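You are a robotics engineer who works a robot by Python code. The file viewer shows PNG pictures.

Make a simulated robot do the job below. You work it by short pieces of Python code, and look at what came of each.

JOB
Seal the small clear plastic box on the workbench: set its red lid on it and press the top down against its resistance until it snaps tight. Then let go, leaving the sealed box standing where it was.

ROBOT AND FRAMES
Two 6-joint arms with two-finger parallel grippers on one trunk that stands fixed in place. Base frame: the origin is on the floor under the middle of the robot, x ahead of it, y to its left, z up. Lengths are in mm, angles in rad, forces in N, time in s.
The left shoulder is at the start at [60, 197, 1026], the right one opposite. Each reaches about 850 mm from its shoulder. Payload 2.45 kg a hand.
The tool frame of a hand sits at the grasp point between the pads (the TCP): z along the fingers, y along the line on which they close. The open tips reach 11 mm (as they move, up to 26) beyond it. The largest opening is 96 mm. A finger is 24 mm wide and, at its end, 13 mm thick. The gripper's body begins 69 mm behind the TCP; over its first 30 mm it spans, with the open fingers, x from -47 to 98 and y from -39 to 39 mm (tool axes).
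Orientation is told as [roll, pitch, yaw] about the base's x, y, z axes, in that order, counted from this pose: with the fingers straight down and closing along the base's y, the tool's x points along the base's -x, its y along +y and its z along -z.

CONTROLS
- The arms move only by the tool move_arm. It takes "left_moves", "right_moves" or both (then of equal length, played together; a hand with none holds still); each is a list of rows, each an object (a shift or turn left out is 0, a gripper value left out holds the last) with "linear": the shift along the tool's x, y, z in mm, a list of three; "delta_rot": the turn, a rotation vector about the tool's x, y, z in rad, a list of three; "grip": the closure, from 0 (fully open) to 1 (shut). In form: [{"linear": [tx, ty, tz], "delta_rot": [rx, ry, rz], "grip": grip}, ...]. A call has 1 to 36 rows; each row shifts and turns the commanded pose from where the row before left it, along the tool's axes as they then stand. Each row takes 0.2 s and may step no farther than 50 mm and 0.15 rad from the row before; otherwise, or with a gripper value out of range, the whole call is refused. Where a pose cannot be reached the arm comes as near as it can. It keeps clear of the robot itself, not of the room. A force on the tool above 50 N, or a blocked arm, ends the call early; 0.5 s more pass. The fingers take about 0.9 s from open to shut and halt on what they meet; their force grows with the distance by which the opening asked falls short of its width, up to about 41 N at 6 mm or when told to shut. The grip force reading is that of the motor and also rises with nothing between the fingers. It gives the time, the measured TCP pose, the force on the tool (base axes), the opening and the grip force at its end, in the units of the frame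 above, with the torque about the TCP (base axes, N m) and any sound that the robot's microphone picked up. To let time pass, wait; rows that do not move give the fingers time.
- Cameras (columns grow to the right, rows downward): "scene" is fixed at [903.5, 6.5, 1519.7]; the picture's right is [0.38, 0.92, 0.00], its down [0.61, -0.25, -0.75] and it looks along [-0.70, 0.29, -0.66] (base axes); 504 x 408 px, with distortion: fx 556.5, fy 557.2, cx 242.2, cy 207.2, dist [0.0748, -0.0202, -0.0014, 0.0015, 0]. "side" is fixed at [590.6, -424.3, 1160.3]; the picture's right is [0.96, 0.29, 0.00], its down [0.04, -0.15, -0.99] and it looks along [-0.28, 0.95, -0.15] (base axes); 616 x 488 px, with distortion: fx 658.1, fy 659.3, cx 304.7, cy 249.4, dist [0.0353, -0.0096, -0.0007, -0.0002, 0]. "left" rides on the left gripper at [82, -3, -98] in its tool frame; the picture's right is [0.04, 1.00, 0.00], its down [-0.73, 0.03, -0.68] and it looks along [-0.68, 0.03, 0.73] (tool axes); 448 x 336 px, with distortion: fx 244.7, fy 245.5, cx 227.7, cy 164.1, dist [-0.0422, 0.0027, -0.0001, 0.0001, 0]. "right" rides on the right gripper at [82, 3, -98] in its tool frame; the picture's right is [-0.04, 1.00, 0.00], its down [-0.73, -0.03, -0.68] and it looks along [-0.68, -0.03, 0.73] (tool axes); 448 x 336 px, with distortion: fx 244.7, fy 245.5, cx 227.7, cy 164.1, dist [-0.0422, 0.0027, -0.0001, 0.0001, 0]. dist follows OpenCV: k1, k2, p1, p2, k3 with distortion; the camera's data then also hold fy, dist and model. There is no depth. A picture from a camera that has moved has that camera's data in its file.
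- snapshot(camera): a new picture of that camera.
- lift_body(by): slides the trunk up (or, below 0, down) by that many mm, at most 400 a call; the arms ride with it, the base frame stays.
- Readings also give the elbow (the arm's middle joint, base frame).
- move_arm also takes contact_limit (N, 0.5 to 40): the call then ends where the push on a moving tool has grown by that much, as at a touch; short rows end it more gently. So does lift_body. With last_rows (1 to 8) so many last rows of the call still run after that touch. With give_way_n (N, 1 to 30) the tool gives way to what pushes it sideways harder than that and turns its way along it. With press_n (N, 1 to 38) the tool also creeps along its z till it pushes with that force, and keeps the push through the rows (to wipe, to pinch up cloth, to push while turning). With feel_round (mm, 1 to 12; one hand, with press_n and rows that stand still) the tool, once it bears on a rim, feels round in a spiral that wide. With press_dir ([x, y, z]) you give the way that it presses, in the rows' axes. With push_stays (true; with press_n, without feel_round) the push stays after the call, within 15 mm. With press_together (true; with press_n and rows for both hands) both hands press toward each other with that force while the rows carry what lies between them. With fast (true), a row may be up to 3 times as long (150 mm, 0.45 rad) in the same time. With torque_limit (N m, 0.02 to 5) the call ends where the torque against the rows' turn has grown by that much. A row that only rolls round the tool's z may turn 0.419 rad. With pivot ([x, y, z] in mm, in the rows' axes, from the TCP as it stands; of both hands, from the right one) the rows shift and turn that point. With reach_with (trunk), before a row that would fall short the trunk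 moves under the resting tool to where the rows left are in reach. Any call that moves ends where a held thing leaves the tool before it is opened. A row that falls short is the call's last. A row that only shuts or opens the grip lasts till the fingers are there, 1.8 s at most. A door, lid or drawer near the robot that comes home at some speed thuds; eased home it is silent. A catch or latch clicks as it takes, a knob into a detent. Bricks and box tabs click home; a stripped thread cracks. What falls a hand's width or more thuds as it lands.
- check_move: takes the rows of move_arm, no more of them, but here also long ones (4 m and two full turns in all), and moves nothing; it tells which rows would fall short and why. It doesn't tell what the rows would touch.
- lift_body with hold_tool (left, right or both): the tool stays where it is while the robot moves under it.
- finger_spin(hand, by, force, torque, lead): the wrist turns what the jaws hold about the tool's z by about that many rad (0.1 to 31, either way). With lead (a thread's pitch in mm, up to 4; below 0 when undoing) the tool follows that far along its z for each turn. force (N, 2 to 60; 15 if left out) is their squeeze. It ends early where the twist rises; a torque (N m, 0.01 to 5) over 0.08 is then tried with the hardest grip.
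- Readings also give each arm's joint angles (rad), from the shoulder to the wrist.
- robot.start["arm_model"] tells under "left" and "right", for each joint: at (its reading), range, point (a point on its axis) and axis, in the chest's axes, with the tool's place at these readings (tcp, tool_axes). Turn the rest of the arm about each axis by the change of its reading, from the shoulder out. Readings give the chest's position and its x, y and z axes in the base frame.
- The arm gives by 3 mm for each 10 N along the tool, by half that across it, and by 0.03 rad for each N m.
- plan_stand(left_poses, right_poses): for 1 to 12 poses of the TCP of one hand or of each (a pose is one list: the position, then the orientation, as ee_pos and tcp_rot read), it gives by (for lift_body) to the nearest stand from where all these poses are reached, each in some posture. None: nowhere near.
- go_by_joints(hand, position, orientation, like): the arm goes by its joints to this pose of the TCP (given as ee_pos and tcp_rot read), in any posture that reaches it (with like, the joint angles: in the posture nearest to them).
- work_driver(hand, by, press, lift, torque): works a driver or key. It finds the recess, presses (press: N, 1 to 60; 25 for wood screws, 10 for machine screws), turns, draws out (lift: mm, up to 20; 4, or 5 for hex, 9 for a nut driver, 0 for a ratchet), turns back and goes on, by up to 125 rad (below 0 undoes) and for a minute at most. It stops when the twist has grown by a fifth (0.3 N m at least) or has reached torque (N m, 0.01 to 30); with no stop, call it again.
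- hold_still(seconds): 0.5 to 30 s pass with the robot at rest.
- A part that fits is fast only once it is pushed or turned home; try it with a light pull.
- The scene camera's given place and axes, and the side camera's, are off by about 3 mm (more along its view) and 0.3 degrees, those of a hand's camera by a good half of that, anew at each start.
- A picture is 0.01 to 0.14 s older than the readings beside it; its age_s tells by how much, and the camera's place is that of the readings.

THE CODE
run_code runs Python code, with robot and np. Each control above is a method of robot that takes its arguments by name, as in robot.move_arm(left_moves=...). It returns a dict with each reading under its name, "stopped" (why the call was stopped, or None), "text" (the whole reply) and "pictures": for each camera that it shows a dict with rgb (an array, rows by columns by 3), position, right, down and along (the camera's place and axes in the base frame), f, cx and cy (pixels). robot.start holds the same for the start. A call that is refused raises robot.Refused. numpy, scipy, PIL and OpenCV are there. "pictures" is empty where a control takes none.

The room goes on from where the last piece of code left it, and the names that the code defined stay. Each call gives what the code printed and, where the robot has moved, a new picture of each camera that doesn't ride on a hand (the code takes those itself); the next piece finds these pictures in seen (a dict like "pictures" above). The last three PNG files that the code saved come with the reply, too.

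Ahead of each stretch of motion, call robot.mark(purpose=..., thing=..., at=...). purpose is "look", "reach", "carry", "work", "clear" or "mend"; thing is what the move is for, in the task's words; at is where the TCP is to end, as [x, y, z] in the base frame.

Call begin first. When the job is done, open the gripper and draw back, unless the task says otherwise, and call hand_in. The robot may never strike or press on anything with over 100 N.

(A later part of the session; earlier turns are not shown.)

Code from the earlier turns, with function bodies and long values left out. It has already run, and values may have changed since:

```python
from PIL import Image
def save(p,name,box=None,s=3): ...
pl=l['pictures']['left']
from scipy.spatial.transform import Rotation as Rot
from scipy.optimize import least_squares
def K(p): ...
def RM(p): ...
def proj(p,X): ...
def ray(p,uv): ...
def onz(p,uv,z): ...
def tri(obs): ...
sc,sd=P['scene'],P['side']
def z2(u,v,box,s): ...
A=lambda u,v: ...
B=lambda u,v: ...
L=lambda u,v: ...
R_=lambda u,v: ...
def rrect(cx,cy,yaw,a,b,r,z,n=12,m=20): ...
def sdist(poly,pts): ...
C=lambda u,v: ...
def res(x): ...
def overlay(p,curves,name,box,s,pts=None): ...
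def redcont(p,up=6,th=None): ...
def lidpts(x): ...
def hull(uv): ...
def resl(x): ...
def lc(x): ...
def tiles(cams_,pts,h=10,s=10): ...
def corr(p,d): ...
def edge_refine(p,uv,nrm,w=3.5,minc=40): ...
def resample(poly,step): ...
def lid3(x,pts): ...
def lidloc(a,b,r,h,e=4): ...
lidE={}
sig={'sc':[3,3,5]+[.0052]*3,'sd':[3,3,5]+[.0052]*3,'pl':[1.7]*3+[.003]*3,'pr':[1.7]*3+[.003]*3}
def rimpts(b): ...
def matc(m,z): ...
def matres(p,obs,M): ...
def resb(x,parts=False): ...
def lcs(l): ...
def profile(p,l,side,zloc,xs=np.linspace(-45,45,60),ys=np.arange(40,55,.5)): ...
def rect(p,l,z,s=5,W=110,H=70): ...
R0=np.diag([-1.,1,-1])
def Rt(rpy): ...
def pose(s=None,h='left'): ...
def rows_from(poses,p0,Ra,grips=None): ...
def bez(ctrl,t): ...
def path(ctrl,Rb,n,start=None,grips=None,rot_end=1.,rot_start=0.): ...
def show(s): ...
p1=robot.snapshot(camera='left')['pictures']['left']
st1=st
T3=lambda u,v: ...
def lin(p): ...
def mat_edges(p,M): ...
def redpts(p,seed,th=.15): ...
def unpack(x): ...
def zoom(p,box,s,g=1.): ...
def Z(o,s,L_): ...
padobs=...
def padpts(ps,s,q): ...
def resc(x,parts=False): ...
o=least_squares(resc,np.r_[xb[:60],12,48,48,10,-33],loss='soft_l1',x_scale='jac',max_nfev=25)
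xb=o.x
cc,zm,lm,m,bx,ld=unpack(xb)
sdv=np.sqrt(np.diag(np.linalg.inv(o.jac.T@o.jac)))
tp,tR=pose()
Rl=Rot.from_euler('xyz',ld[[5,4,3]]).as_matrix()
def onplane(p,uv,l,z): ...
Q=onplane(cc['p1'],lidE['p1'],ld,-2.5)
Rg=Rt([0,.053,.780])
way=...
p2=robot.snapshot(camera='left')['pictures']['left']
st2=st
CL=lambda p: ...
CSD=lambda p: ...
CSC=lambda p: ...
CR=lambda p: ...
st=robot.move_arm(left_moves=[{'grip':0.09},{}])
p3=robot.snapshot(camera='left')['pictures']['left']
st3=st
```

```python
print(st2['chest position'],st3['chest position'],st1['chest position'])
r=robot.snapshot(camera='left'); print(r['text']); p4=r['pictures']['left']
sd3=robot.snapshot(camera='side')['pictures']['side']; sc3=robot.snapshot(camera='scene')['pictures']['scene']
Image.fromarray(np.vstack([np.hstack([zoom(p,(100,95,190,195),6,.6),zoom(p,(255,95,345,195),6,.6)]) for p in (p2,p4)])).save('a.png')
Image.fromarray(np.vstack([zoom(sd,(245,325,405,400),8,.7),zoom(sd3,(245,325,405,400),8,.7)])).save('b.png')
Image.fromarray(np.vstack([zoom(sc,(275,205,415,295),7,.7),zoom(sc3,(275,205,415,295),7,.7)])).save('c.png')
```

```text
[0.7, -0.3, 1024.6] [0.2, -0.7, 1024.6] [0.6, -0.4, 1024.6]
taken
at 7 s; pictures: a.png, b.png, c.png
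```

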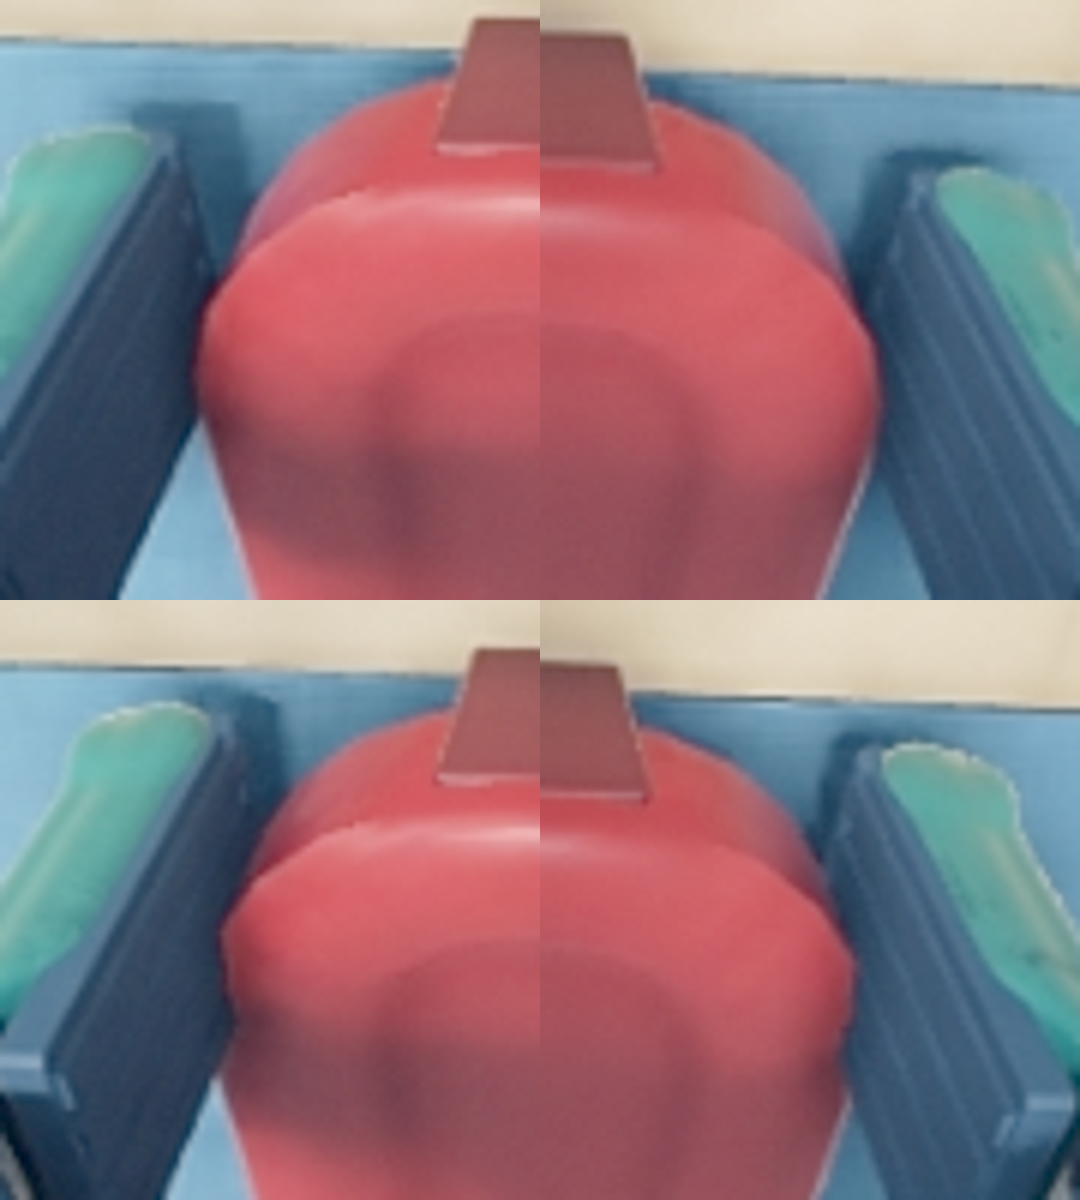

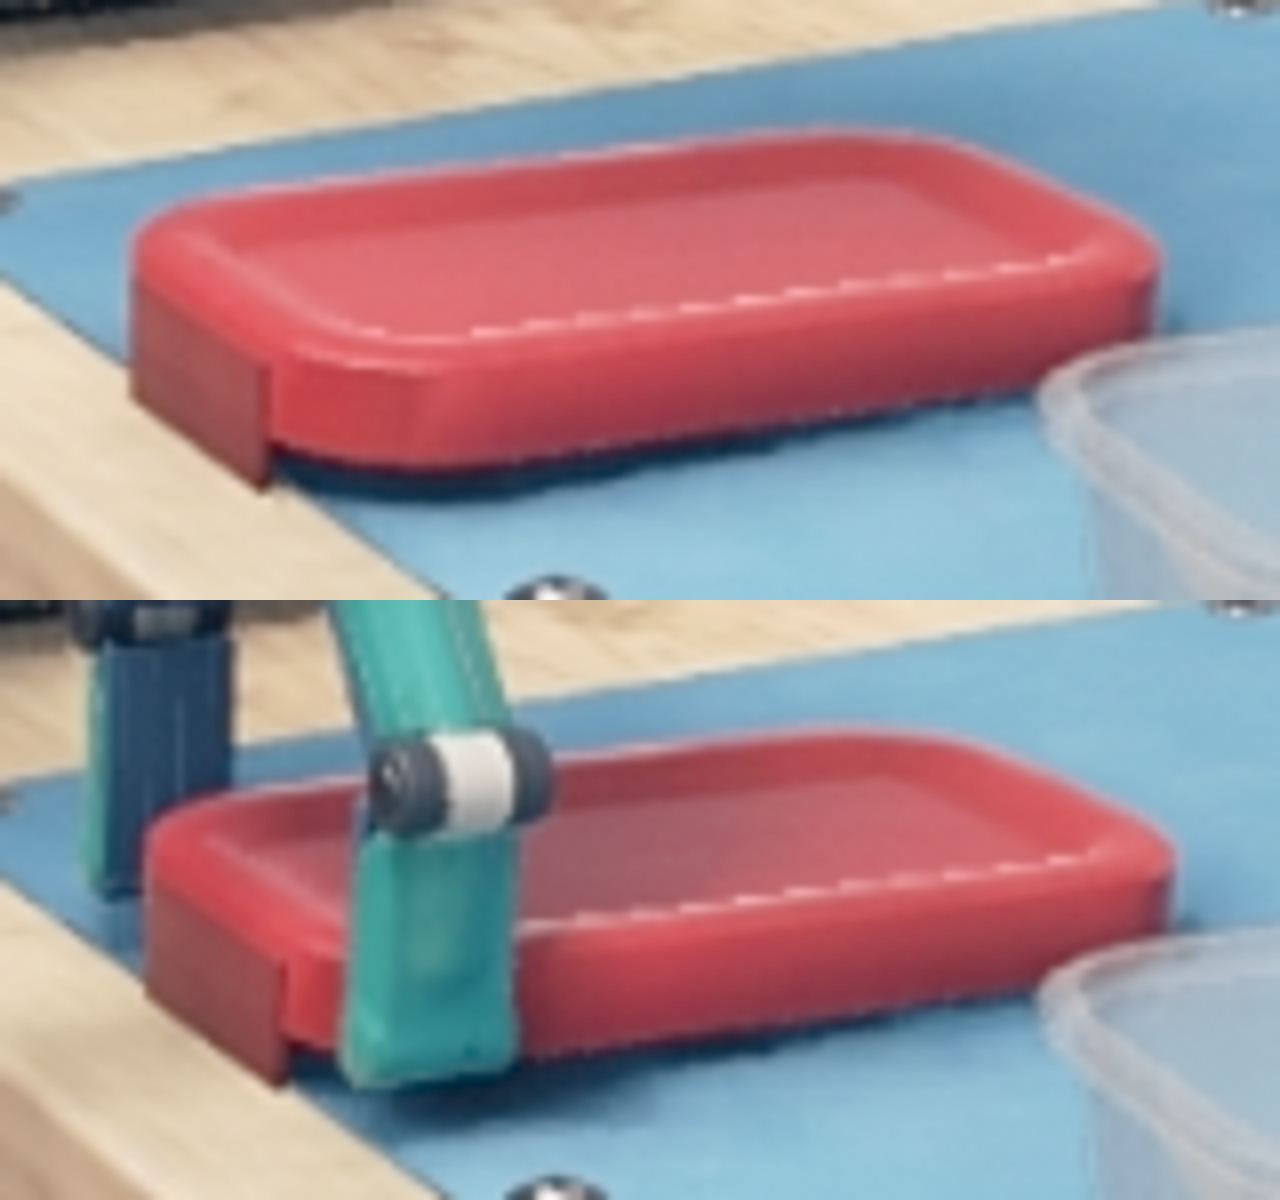

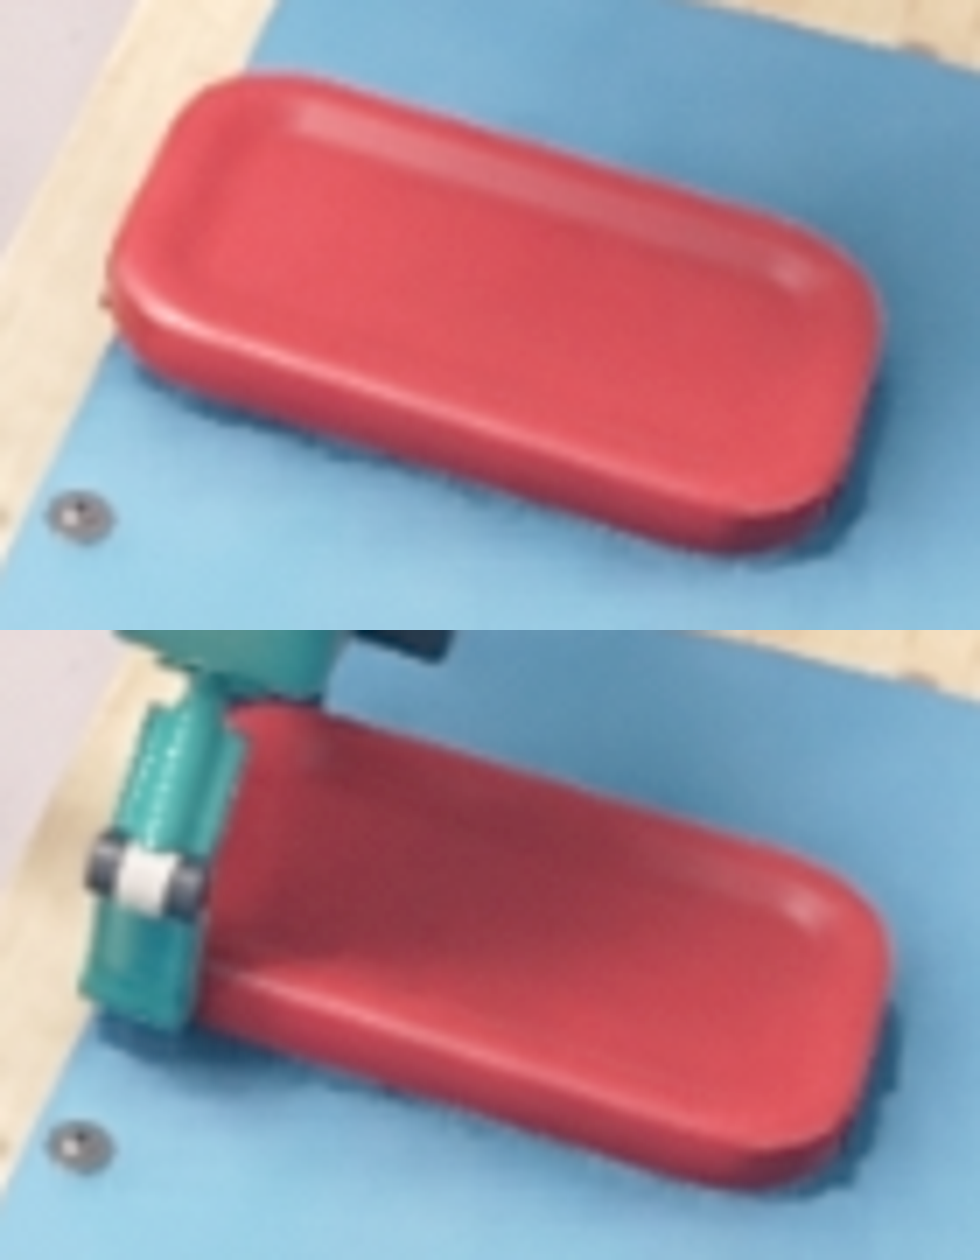

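```python
st=robot.hold_still(seconds=0.5); print(st['text'])
print(st2['chest axes'],st3['chest axes'])
# lid pose relative to the fingers, from the tab corners
T5=lambda u,v:z2(u,v,(70,50),5)
t1=onplane(cc['p1'],[z2(578,144,(70,70),5),z2(985,155,(70,70),5)],ld,-4); print(t1)
for p,s,uv in [(p2,st2,[T5(512,350),T5(1024,365)]),(p4,st3,[T5(513,376),T5(1014,391)])]:
    t=onplane(CL(p),uv,ld,-4); print(t, Rl.T@(pose(s)[0]-ld[:3]))
print(onz(CL(p4),[T5(545,264),T5(993,279)],861), onz(CL(p4),[T5(520,287),T5(1010,301)],862))
```

```text
time: 7.4
left_ee_pos: [325.8, 354.7, 884.4]
left_tcp_rot: [-0.004, 0.056, 0.778]
left_contact_force: [-3.9, -3.3, 1.2]
left_mean force: [-3.69, -3.53, 1.25]
left_torque: [0.0, 0.02, 0.0]
left_gripper_width: 88.2
left_grasp_force: 4.7
left_joint angles: [0.44, 0.164, 0.0, 2.26, -0.483, 0.675, 0.717]
left_elbow: [140.7, 346.0, 1314.5]
right_ee_pos: [437.1, 17.2, 1106.6]
right_tcp_rot: [0.0, -0.001, -0.002]
right_contact_force: [-0.1, 0.2, 0.1]
right_mean force: [0.16, 0.38, 0.06]
right_torque: [0.01, -0.01, 0.04]
right_gripper_width: 95.9
right_grasp_force: 0.0
right_joint angles: [-0.681, 0.548, 0.0, 1.339, -0.271, 1.484, 0.737]
right_elbow: [219.5, -167.7, 1320.1]
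trunk travel left (down, up): [-501.0, 89.0]
chest position: [0.2, -0.7, 1024.6]
chest axes: [[1.0, 0.0001, 0.0], [-0.0001, 1.0, 0.0004], [0.0, -0.0004, 1.0]]
[[1.0, 0.0001, -0.0005], [-0.0001, 1.0, 0.0], [0.0005, 0.0, 1.0]] [[1.0, 0.0001, 0.0], [-0.0001, 1.0, 0.0004], [0.0, -0.0004, 1.0]]
[[-84.574 -23.95   -4.   ]
 [-85.396  24.884  -4.   ]]
[[-81.35  -23.298  -4.   ]
 [-81.697  25.092  -4.   ]] [-65.379   0.125  -5.206]
[[-81.775 -23.347  -4.   ]
 [-82.096  24.72   -4.   ]] [-69.053   0.804  -2.797]
[[333.685 327.694 861.   ]
 [298.884 362.748 861.   ]] [[337.337 327.35  862.   ]
 [298.907 365.671 862.   ]]
at 7 s; pictures: scene, side
```

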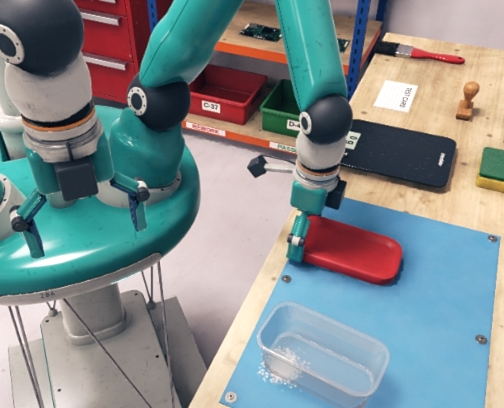

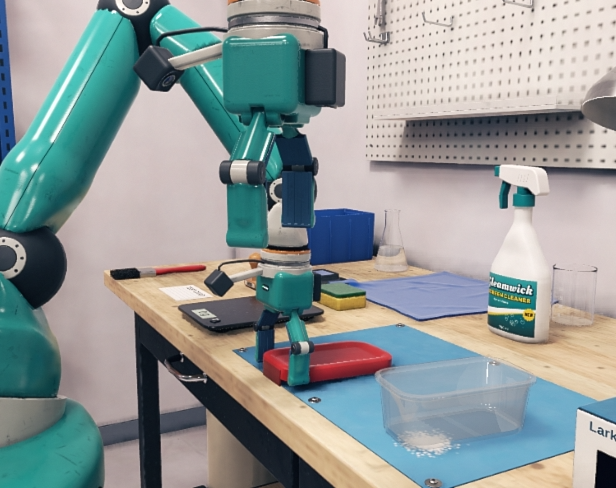

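```python
ld2=ld.copy(); ld2[:3]=lid3(ld,[[3.2,.3,.17]])[0]
way=lid3(ld2,[[-72,0,-4.5],[-79,0,-2.5],[-86,.2,0],[-91,.3,2],[-93,.4,3],[-93,.4,3.2]])
robot.mark(purpose='mend',thing='red lid',at=[float(v) for v in way[-1]])
st=robot.move_arm(left_moves=rows_from([(w,Rg) for w in way],*pose(st2),grips=[.09,.09,.16,.26,.38,.38])); show(st); print(way[-1])
p5=robot.snapshot(camera='left')['pictures']['left']; st5=st
print(Rl.T@(pose()[0]-ld2[:3]))
def tabc(l): return lid3(l,np.array([[-85,-24,-4],[-85,24.5,-4],[-85,24.5,-26.5],[-85,-24,-26.5]]))
overlay(CL(p5),[tabc(ld2)],'a.png',(110,70,340,240),6)
sd5=robot.snapshot(camera='side')['pictures']['side']; sc5=robot.snapshot(camera='scene')['pictures']['scene']
Image.fromarray(np.hstack([zoom(sd5,(235,325,315,400),10,.7),zoom(sc5,(265,200,345,275),10,.7)])).save('b.png')
```

```text
time: 8.7
left_ee_pos: [311.3, 338.2, 893.6]
left_tcp_rot: [0.005, 0.048, 0.777]
left_contact_force: [-0.7, -0.2, 0.5]
left_torque: [0.0, 0.0, 0.01]
left_gripper_width: 59.0
left_grasp_force: 0.1
left_joint angles: [0.4, 0.099, 0.0, 2.335, -0.506, 0.677, 0.778]
left_elbow: [123.7, 332.4, 1326.2]
left joints allow a turn about the tool's z of: [3.665, -2.094]
[311.342 340.32  891.657]
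[-94.618  -1.081   5.059]
at 9 s; pictures: scene, side, a.png, b.png
```

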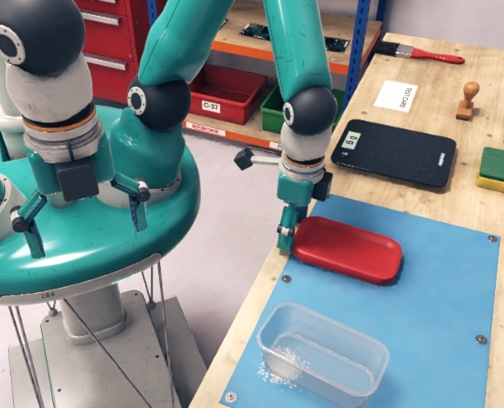

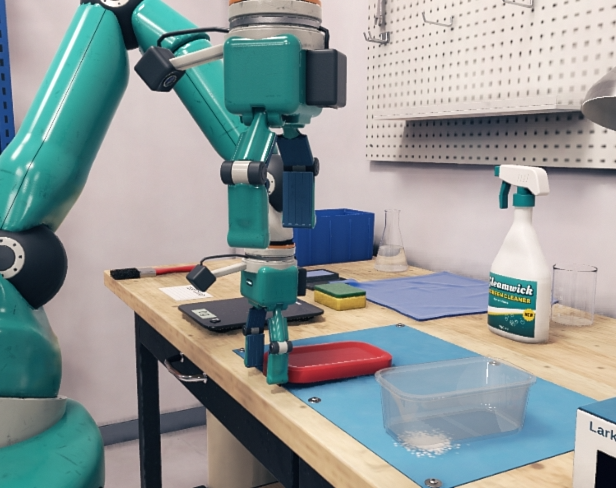

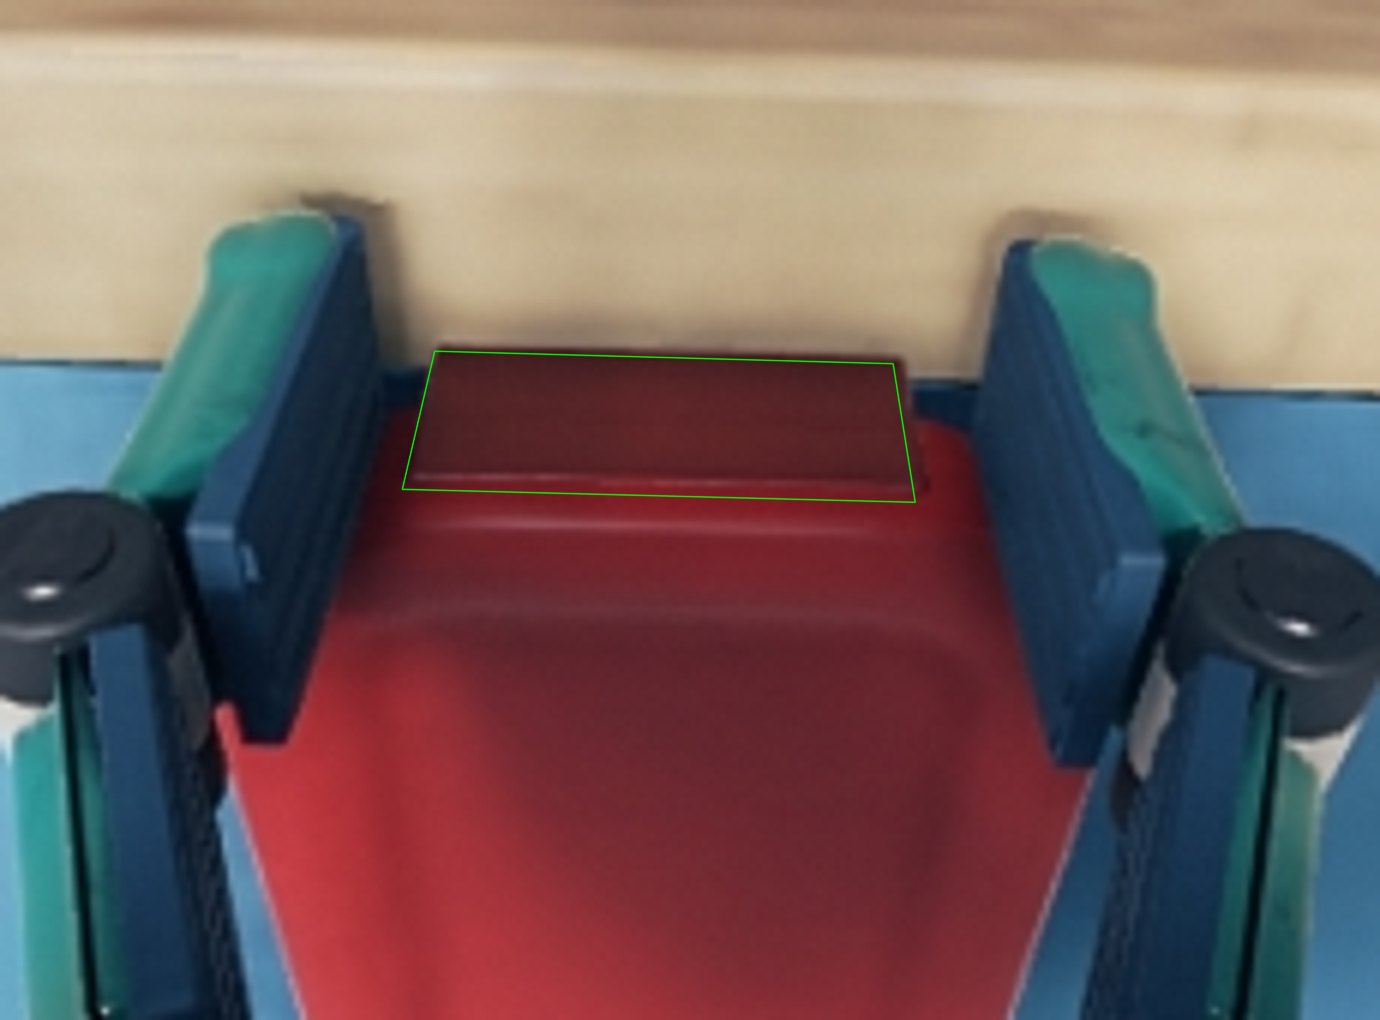

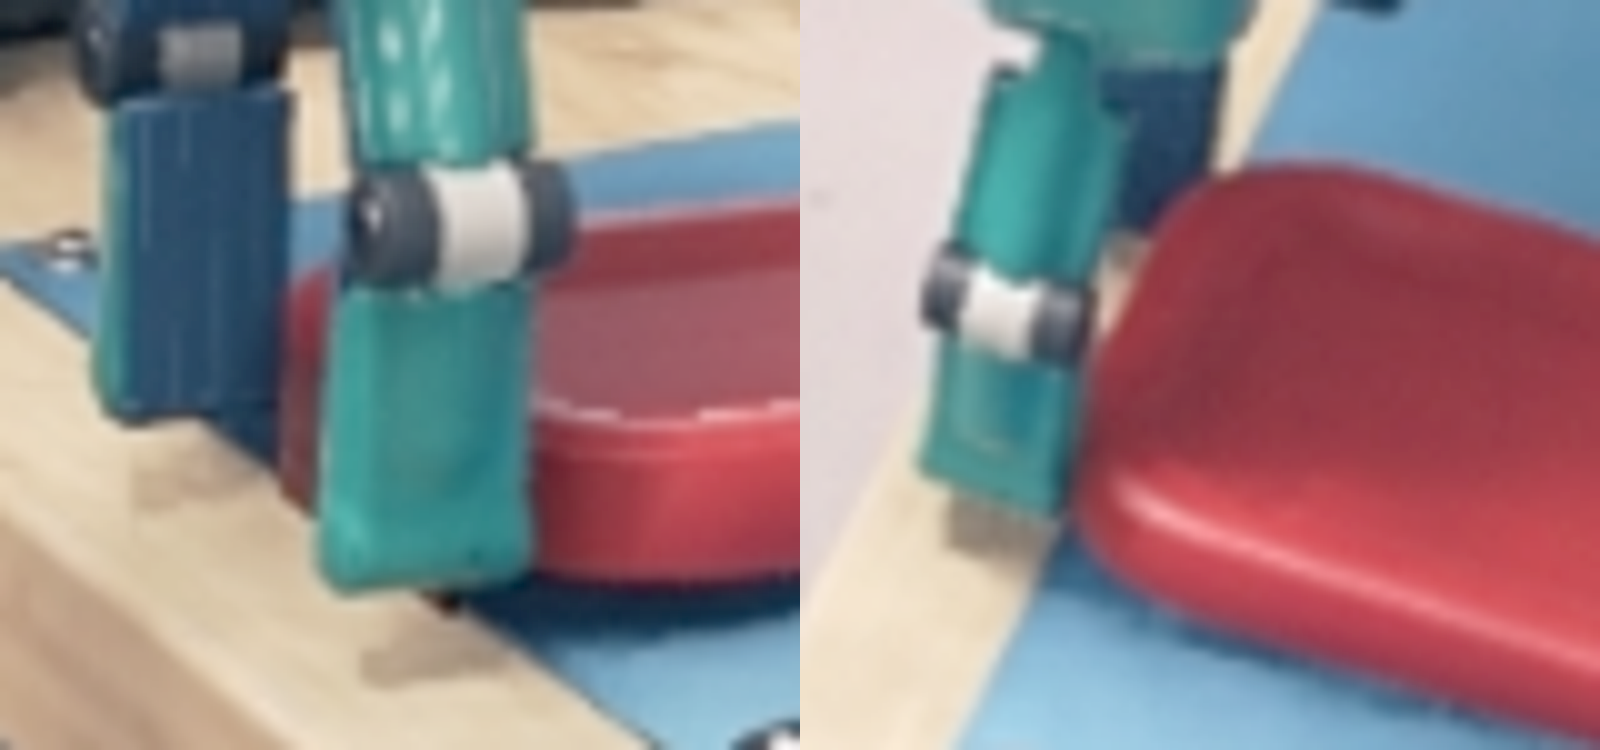

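```python
AM=robot.start['arm_model']['left']
def fk(s):
    q=np.array(s['left_joint angles'])-AM['at']; p=np.array(AM['tcp']); R=np.array(AM['tool_axes']).T
    for i in range(6,-1,-1):
        ax=np.array(AM['axis'][i]); 
        if not ax.any(): continue
        M=Rot.from_rotvec(ax/np.linalg.norm(ax)*q[i]).as_matrix(); p=M@(p-AM['point'][i])+AM['point'][i]; R=M@R
    Cx=np.array(s['chest axes']).T; return Cx@p+s['chest position'],Cx@R
def rpy(R): return Rot.from_matrix(R@R0).as_euler('xyz')
for s in (robot.start,st1,st2,st3,st5):
    p,R=fk(s); print(p.round(1),s['left_ee_pos'],rpy(R),s['left_tcp_rot'])
def toolcam(p,s):
    q=dict(CL(p)); tp,tR=pose(s); q['position']=tR.T@(q['position']-tp)
    for k in ('right','down','along'): q[k]=tR.T@q[k]
    return q
tc=toolcam(p5,st5); print(tc['position'],toolcam(p1,st1)['position'])
def onx(p,uv,x):
    d=ray(p,uv); t=(np.array(x)-p['position'][0])/d[:,0]; return p['position']+d*t[:,None]
print(onx(tc,Z((110,70),6,[(362,218),(391,415),(289,744),(240,535),(1008,242),(971,428),(1057,766),(1118,560)]),[11.4,-11.4,-11.4,11.4]*2))
tuv=Z((110,70),6,[(441,346),(905,357),(928,484),(411,472)])
for x in (-7,-9,-11):
    t=onx(tc,tuv,x); print(x,t[:,1:].ravel(),t[1,1]-t[0,1],t[2,1]-t[3,1])
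print(onz(CL(p5),tuv[:2],861.3),onz(cc['p1'],Z((70,70),5,[(596,65),(962,80)]),861.3))
```

```text
[ 312.7  386.9 1102.6] [312.8, 387.1, 1101.1] [ 0.003  0.001 -0.   ] [0.003, 0.002, 0.0]
[323.1 350.3 920.9] [323.7, 350.9, 918.9] [0.002 0.053 0.791] [0.002, 0.054, 0.79]
[329.2 355.7 885.2] [328.8, 356.7, 881.8] [-0.006  0.049  0.778] [-0.007, 0.051, 0.778]
[326.7 354.6 885.6] [325.8, 354.7, 884.4] [-0.004  0.054  0.777] [-0.004, 0.056, 0.778]
[311.  339.6 894.9] [311.3, 338.2, 893.6] [0.004 0.046 0.779] [0.005, 0.048, 0.777]
[ 79.936   3.199 -97.087] [ 80.845   0.156 -98.075]
[[ 11.4   -26.48   22.093]
 [-11.4   -26.421  22.683]
 [-11.4   -27.559 -20.867]
 [ 11.4   -27.224 -21.333]
 [ 11.4    32.661  21.608]
 [-11.4    33.035  23.466]
 [-11.4    34.359 -21.075]
 [ 11.4    34.111 -21.304]]
-7 [-21.787  28.789  26.211  29.422  26.412   8.84  -21.745   8.353] 47.99852453488025 48.15640629682763
-9 [-22.362  31.685  26.74   32.333  26.946  11.276 -22.319  10.778] 49.10274683068772 49.26426071598334
-11 [-22.937  34.581  27.27   35.243  27.48   13.713 -22.892  13.204] 50.206969126495196 50.37211513513904
[[332.252 327.634 861.3  ]
 [297.654 362.436 861.3  ]] [[331.956 325.13  861.3  ]
 [297.343 360.051 861.3  ]]
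at 9 s; pictures: none, as the robot has not moved
```

```python
tp,tR=pose(robot.start); print(tR.T@(pl['position']-tp), RM(pl)@tR)
Mc=RM(pl)@tR; oc=tR.T@(pl['position']-tp)
def picpose(p):
    R=RM(p).T@Mc; u,_,v=np.linalg.svd(R); R=u@v; return p['position']-R@oc,R
for p,s in [(pl,robot.start),(p1,st1),(p2,st2),(p3,st3),(p4,st3),(p5,st5),(robot.snapshot(camera='left')['pictures']['left'],st5)]:
    a,R=picpose(p); print(a.round(1),s['left_ee_pos'],fk(s)[0].round(1),rpy(R),s['left_tcp_rot'])
```

```text
[ 81.697  -3.005 -98.446] [[ 0.041  0.999 -0.001]
 [-0.733  0.03  -0.68 ]
 [-0.679  0.028  0.733]]
[ 312.8  387.1 1101.1] [312.8, 387.1, 1101.1] [ 312.7  386.9 1102.6] [ 0.003  0.002 -0.   ] [0.003, 0.002, 0.0]
[324.7 348.7 918.5] [323.7, 350.9, 918.9] [323.1 350.3 920.9] [0.003 0.056 0.788] [0.002, 0.054, 0.79]
[330.  356.2 882.9] [328.8, 356.7, 881.8] [329.2 355.7 885.2] [-0.006  0.052  0.778] [-0.007, 0.051, 0.778]
[327.6 354.  882.8] [325.8, 354.7, 884.4] [326.7 354.6 885.6] [-0.004  0.056  0.779] [-0.004, 0.056, 0.778]
[327.6 354.  882.8] [325.8, 354.7, 884.4] [326.7 354.6 885.6] [-0.004  0.056  0.779] [-0.004, 0.056, 0.778]
[310.8 339.  892.3] [311.3, 338.2, 893.6] [311.  339.6 894.9] [0.006 0.048 0.777] [0.005, 0.048, 0.777]
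[310.8 339.  892.3] [311.3, 338.2, 893.6] [311.  339.6 894.9] [0.006 0.048 0.777] [0.005, 0.048, 0.777]
at 9 s; pictures: none, as the robot has not moved
```

```python
robot.mark(purpose='reach',thing='red lid',at=[float(v) for v in st['left_ee_pos']])
st=robot.move_arm(left_moves=[{'grip':0.60},{}]); show(st); st6=st
p6=robot.snapshot(camera='left')['pictures']['left']
save(p6,'a.png',(110,70,340,270),6)
sd6=robot.snapshot(camera='side')['pictures']['side']; sc6=robot.snapshot(camera='scene')['pictures']['scene']
Image.fromarray(np.hstack([zoom(sd6,(235,325,315,400),10,.7),zoom(sc6,(265,200,345,275),10,.7)])).save('b.png')
```

```text
time: 10.1
left_ee_pos: [311.1, 340.1, 892.1]
left_tcp_rot: [0.005, 0.048, 0.777]
left_contact_force: [-0.6, -0.6, 0.4]
left_mean force: [0.19, 0.09, 0.37]
left_torque: [0.03, 0.0, -0.01]
left_gripper_width: 50.2
left_grasp_force: 40.7
left_joint angles: [0.401, 0.101, 0.0, 2.332, -0.506, 0.679, 0.775]
left_elbow: [120.4, 336.9, 1326.1]
left joints allow a turn about the tool's z of: [3.665, -2.094]
at 10 s; pictures: scene, side, a.png, b.png
```

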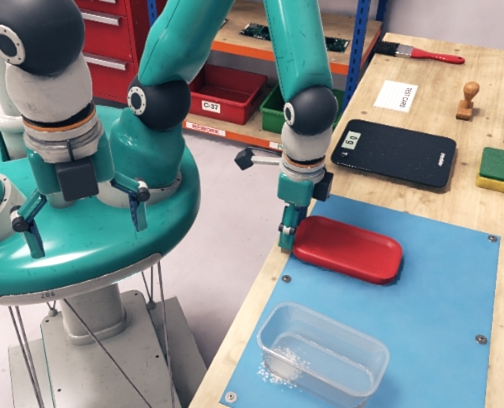

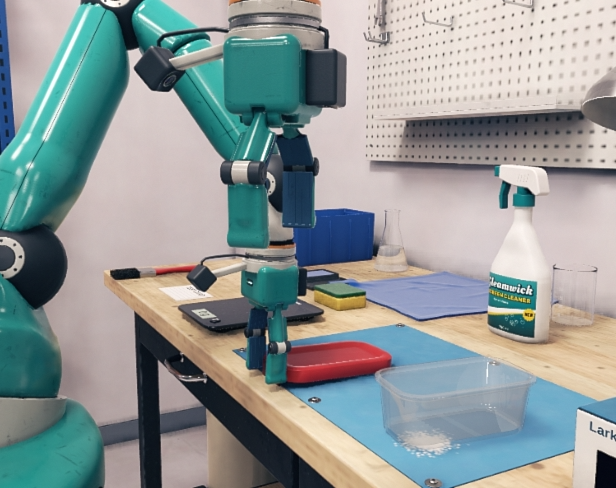

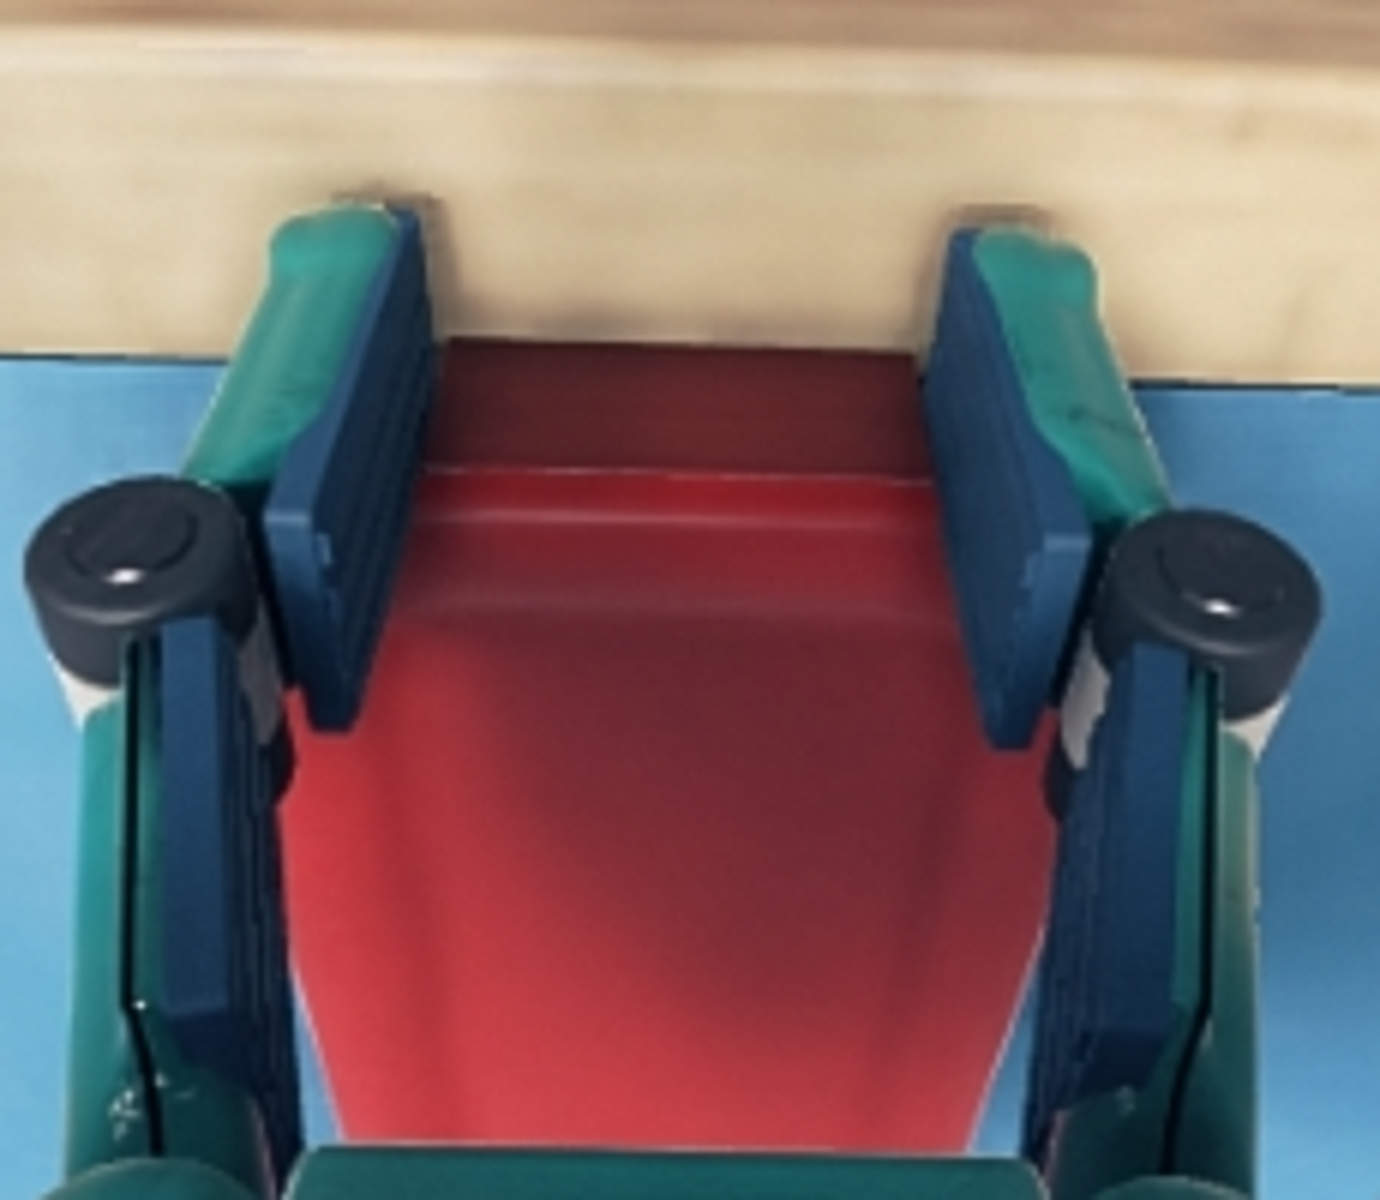

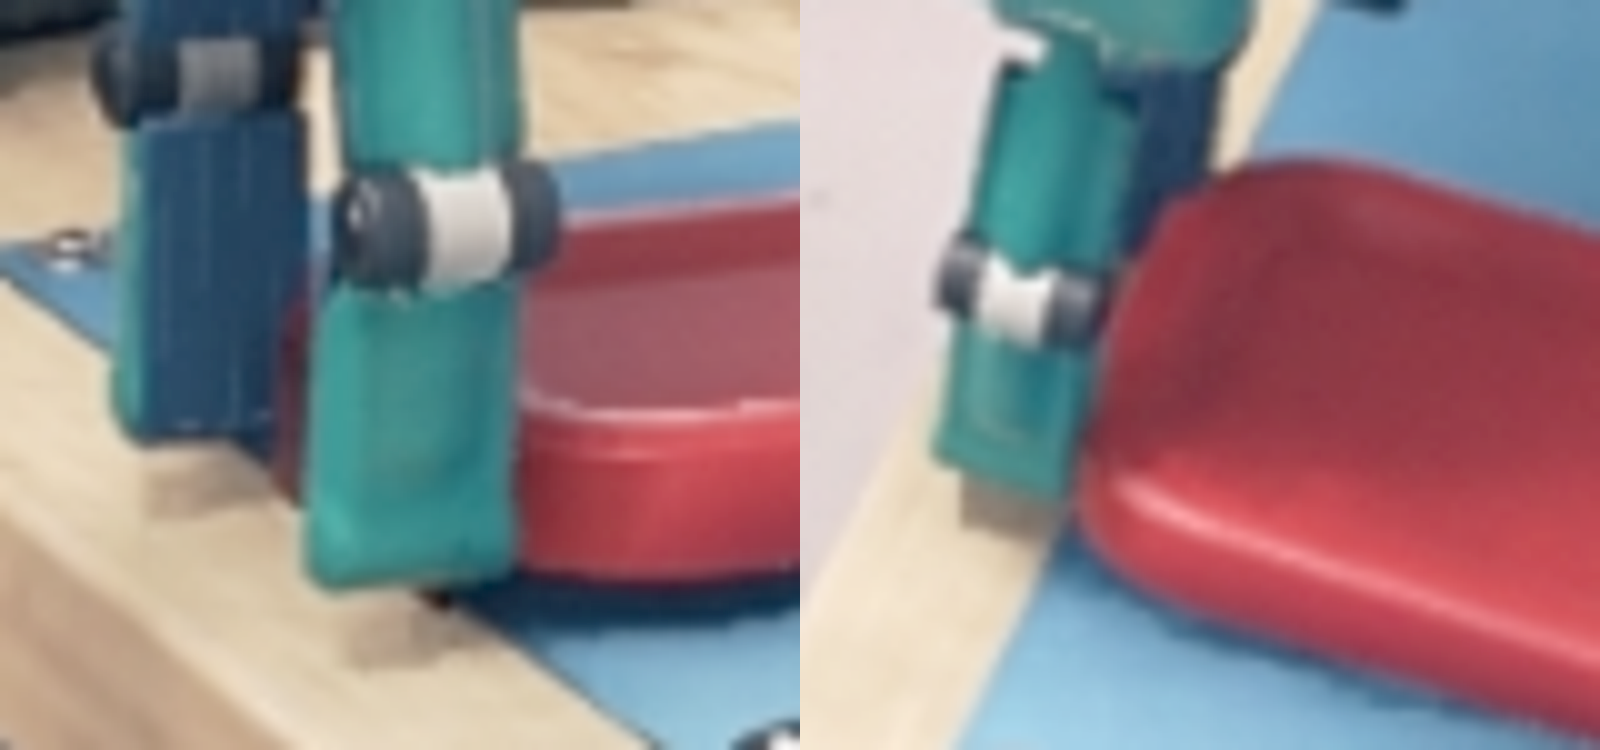

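```python
OFF=np.array([.3,-.2,-2.2])
def fpose(s=None):
    s=s or st; p,R=fk(s); return p+OFF,Rt((rpy(R)+np.array(s['left_tcp_rot']))/2)
p0,Ra=fpose(); tgt=p0+[0,0,32]
robot.mark(purpose='carry',thing='red lid',at=[float(v) for v in tgt])
st=robot.move_arm(left_moves=path([tgt],Rt([0,0,.777]),4,start=(p0,Ra))); show(st); st7=st
p7=robot.snapshot(camera='left')['pictures']['left']
sd7=robot.snapshot(camera='side')['pictures']['side']; sc7=robot.snapshot(camera='scene')['pictures']['scene']
Image.fromarray(np.hstack([zoom(p6,(130,70,320,270),4,.8),zoom(p7,(130,70,320,270),4,.8)])).save('a.png')
Image.fromarray(zoom(sd7,(235,290,415,400),8,.8)).save('b.png')
```

```text
time: 11.2
left_ee_pos: [311.2, 340.1, 924.3]
left_tcp_rot: [-0.004, 0.003, 0.779]
left_contact_force: [-0.3, 0.5, -0.5]
left_torque: [-0.04, 0.04, -0.01]
left_gripper_width: 50.2
left_grasp_force: 40.4
left_joint angles: [0.358, 0.002, 0.0, 2.33, -0.487, 0.745, 0.773]
left_elbow: [95.6, 325.1, 1337.0]
left joints allow a turn about the tool's z of: [3.665, -2.094]
at 11 s; pictures: scene, side, a.png, b.png
```

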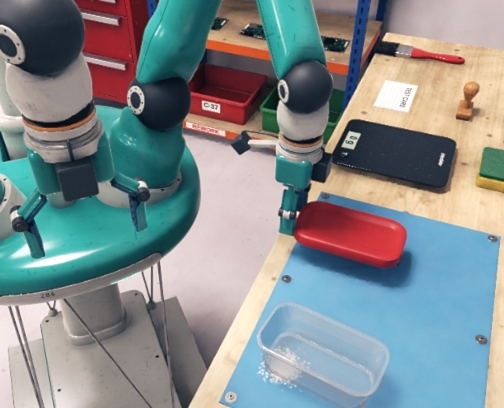

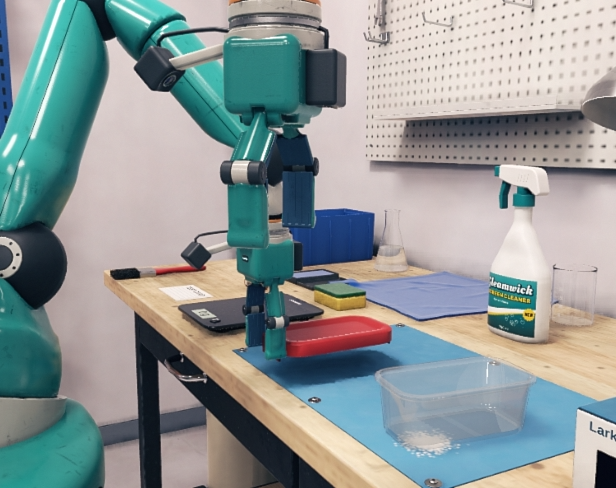

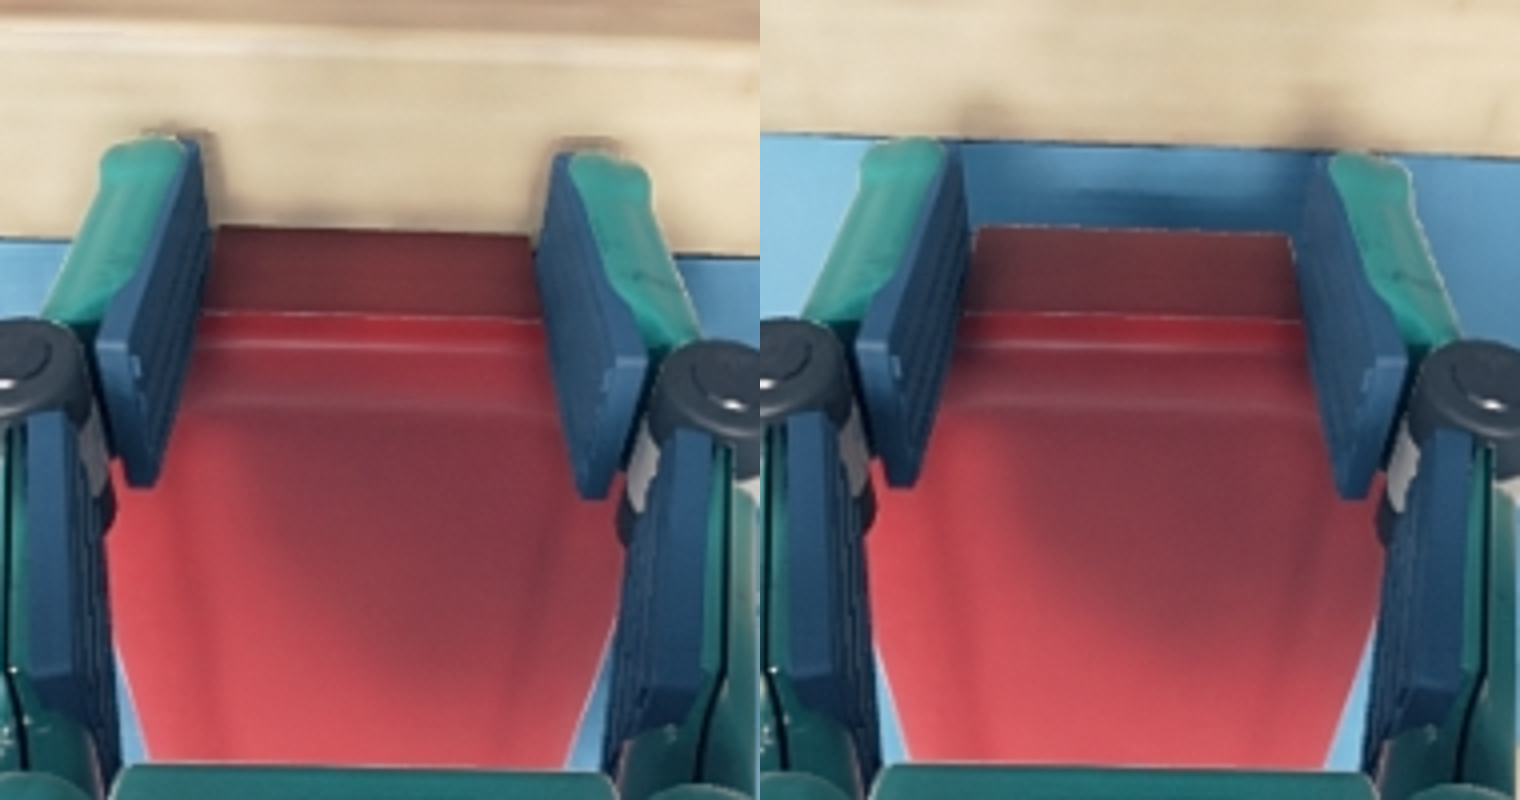

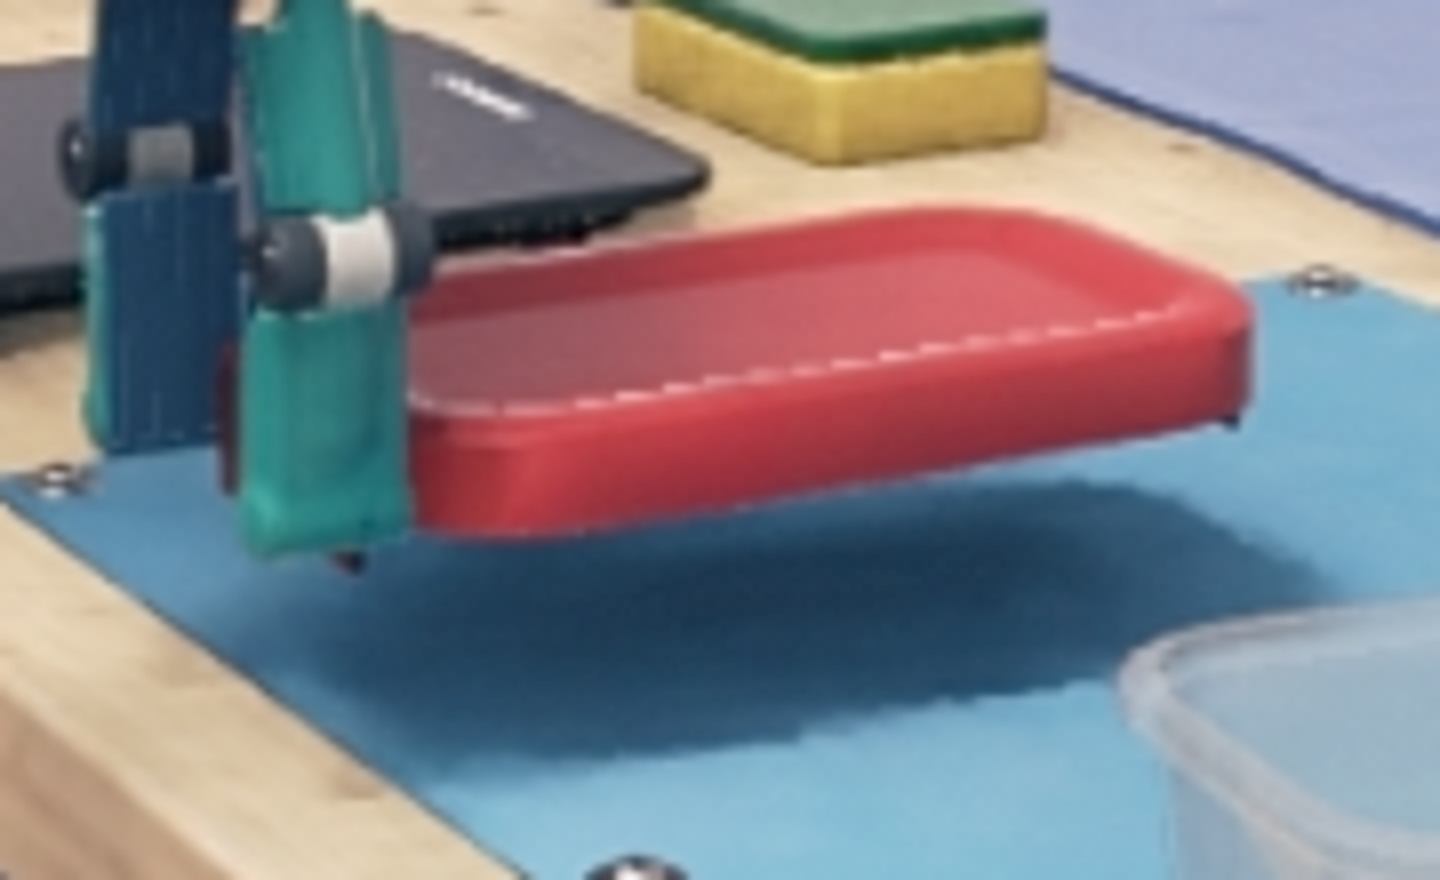

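```python
SH=ld[6:11].copy(); print(SH)
def lidedges(p,l,tol=2.5):
    q,n=resample(hull(proj(p,lid3(l,lidloc(*SH)))),2.); E=edge_refine(lin(p),q,n,3.5,12)
    a=255*(E[:,2:5]/255)**(1/2.2); b=255*(E[:,5:8]/255)**(1/2.2)
    ok=(a[:,0]>1.7*a[:,1])&(b[:,0]<1.25*b[:,1])&~((b[:,1]>b[:,0]+25)&(b[:,1]>b[:,2]-12))&(b.sum(1)>230)
    return E[ok,:2]
def fitlid(ps,l0,excl=None,it=3,prior=None):
    l=np.array(l0[:6],float)
    for _ in range(it):
        Es=[lidedges(p,l) for p in ps]
        if excl: Es=[E[~e(E)] if e else E for E,e in zip(Es,excl)]
        f=lambda x:np.concatenate([sdist(hull(proj(p,lid3(x,lidloc(*SH)))),E) for p,E in zip(ps,Es)])
        o=least_squares(f,l,loss='cauchy',f_scale=.6,x_scale=[1,1,1,.01,.01,.01]); l=o.x
    print([len(E) for E in Es],'rms',np.median(np.abs(f(l))).round(2),'sd',np.sqrt(np.diag(np.linalg.inv(o.jac.T@o.jac)))*.7)
    return l,Es
def lid_from_tool(ps,rel):
    p=ps[0]+ps[1]@rel[0]; e=Rot.from_matrix(ps[1]@rel[1]).as_euler('xyz'); return np.r_[p,e[2],e[1],e[0]]
def relof(ps,l): return ps[1].T@(l[:3]-ps[0]),ps[1].T@Rot.from_euler('xyz',l[[5,4,3]]).as_matrix()
l6,_=fitlid([CSC(sc6),CSD(sd6)],ld2); rel6=relof(fpose(st6),l6); print(l6,rel6[0],Rot.from_matrix(R0@rel6[1]).as_euler('xyz'))
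l7,Es=fitlid([CSC(sc7),CSD(sd7)],lid_from_tool(fpose(st7),rel6)); rel7=relof(fpose(st7),l7); print(l7,rel7[0],Rot.from_matrix(R0@rel7[1]).as_euler('xyz'))
def tabs(l): return [lid3(l,np.array([[s*85,-24.7,-4.5],[s*85,24.7,-4.5],[s*85,24.7,-26.5],[s*85,-24.7,-26.5]])) for s in (-1,1)]
def lcs(l): return [lid3(l,rrect(0,0,0,*SH[:3],-2)),lid3(l,rrect(0,0,0,*SH[:3],-SH[3]))]
overlay(CSD(sd7),lcs(l7)+tabs(l7),'a.png',(235,290,415,400),8)
overlay(CSC(sc7),lcs(l7)+tabs(l7),'b.png',(270,185,420,295),8)
Image.fromarray(np.hstack([zoom(sd7,(365,320,405,355),16,.8),zoom(sc7,(375,240,415,275),16,.8)])).save('c.png')
```

```text
[84.329 48.271 30.214 17.717  1.824]
[112, 97] rms 0.39 sd [0.537 0.48  0.287 0.013 0.006 0.004]
[376.193 405.318 880.141   0.764   0.019   0.047] [-92.197   1.308   8.171] [ 0.042 -0.029 -0.013]
[75, 63] rms 0.13 sd [0.539 0.443 0.484 0.012 0.008 0.004]
[376.519 405.118 919.305   0.781   0.011  -0.024] [-92.932   0.291   4.42 ] [-0.02   0.008  0.001]
at 11 s; pictures: a.png, b.png, c.png
```

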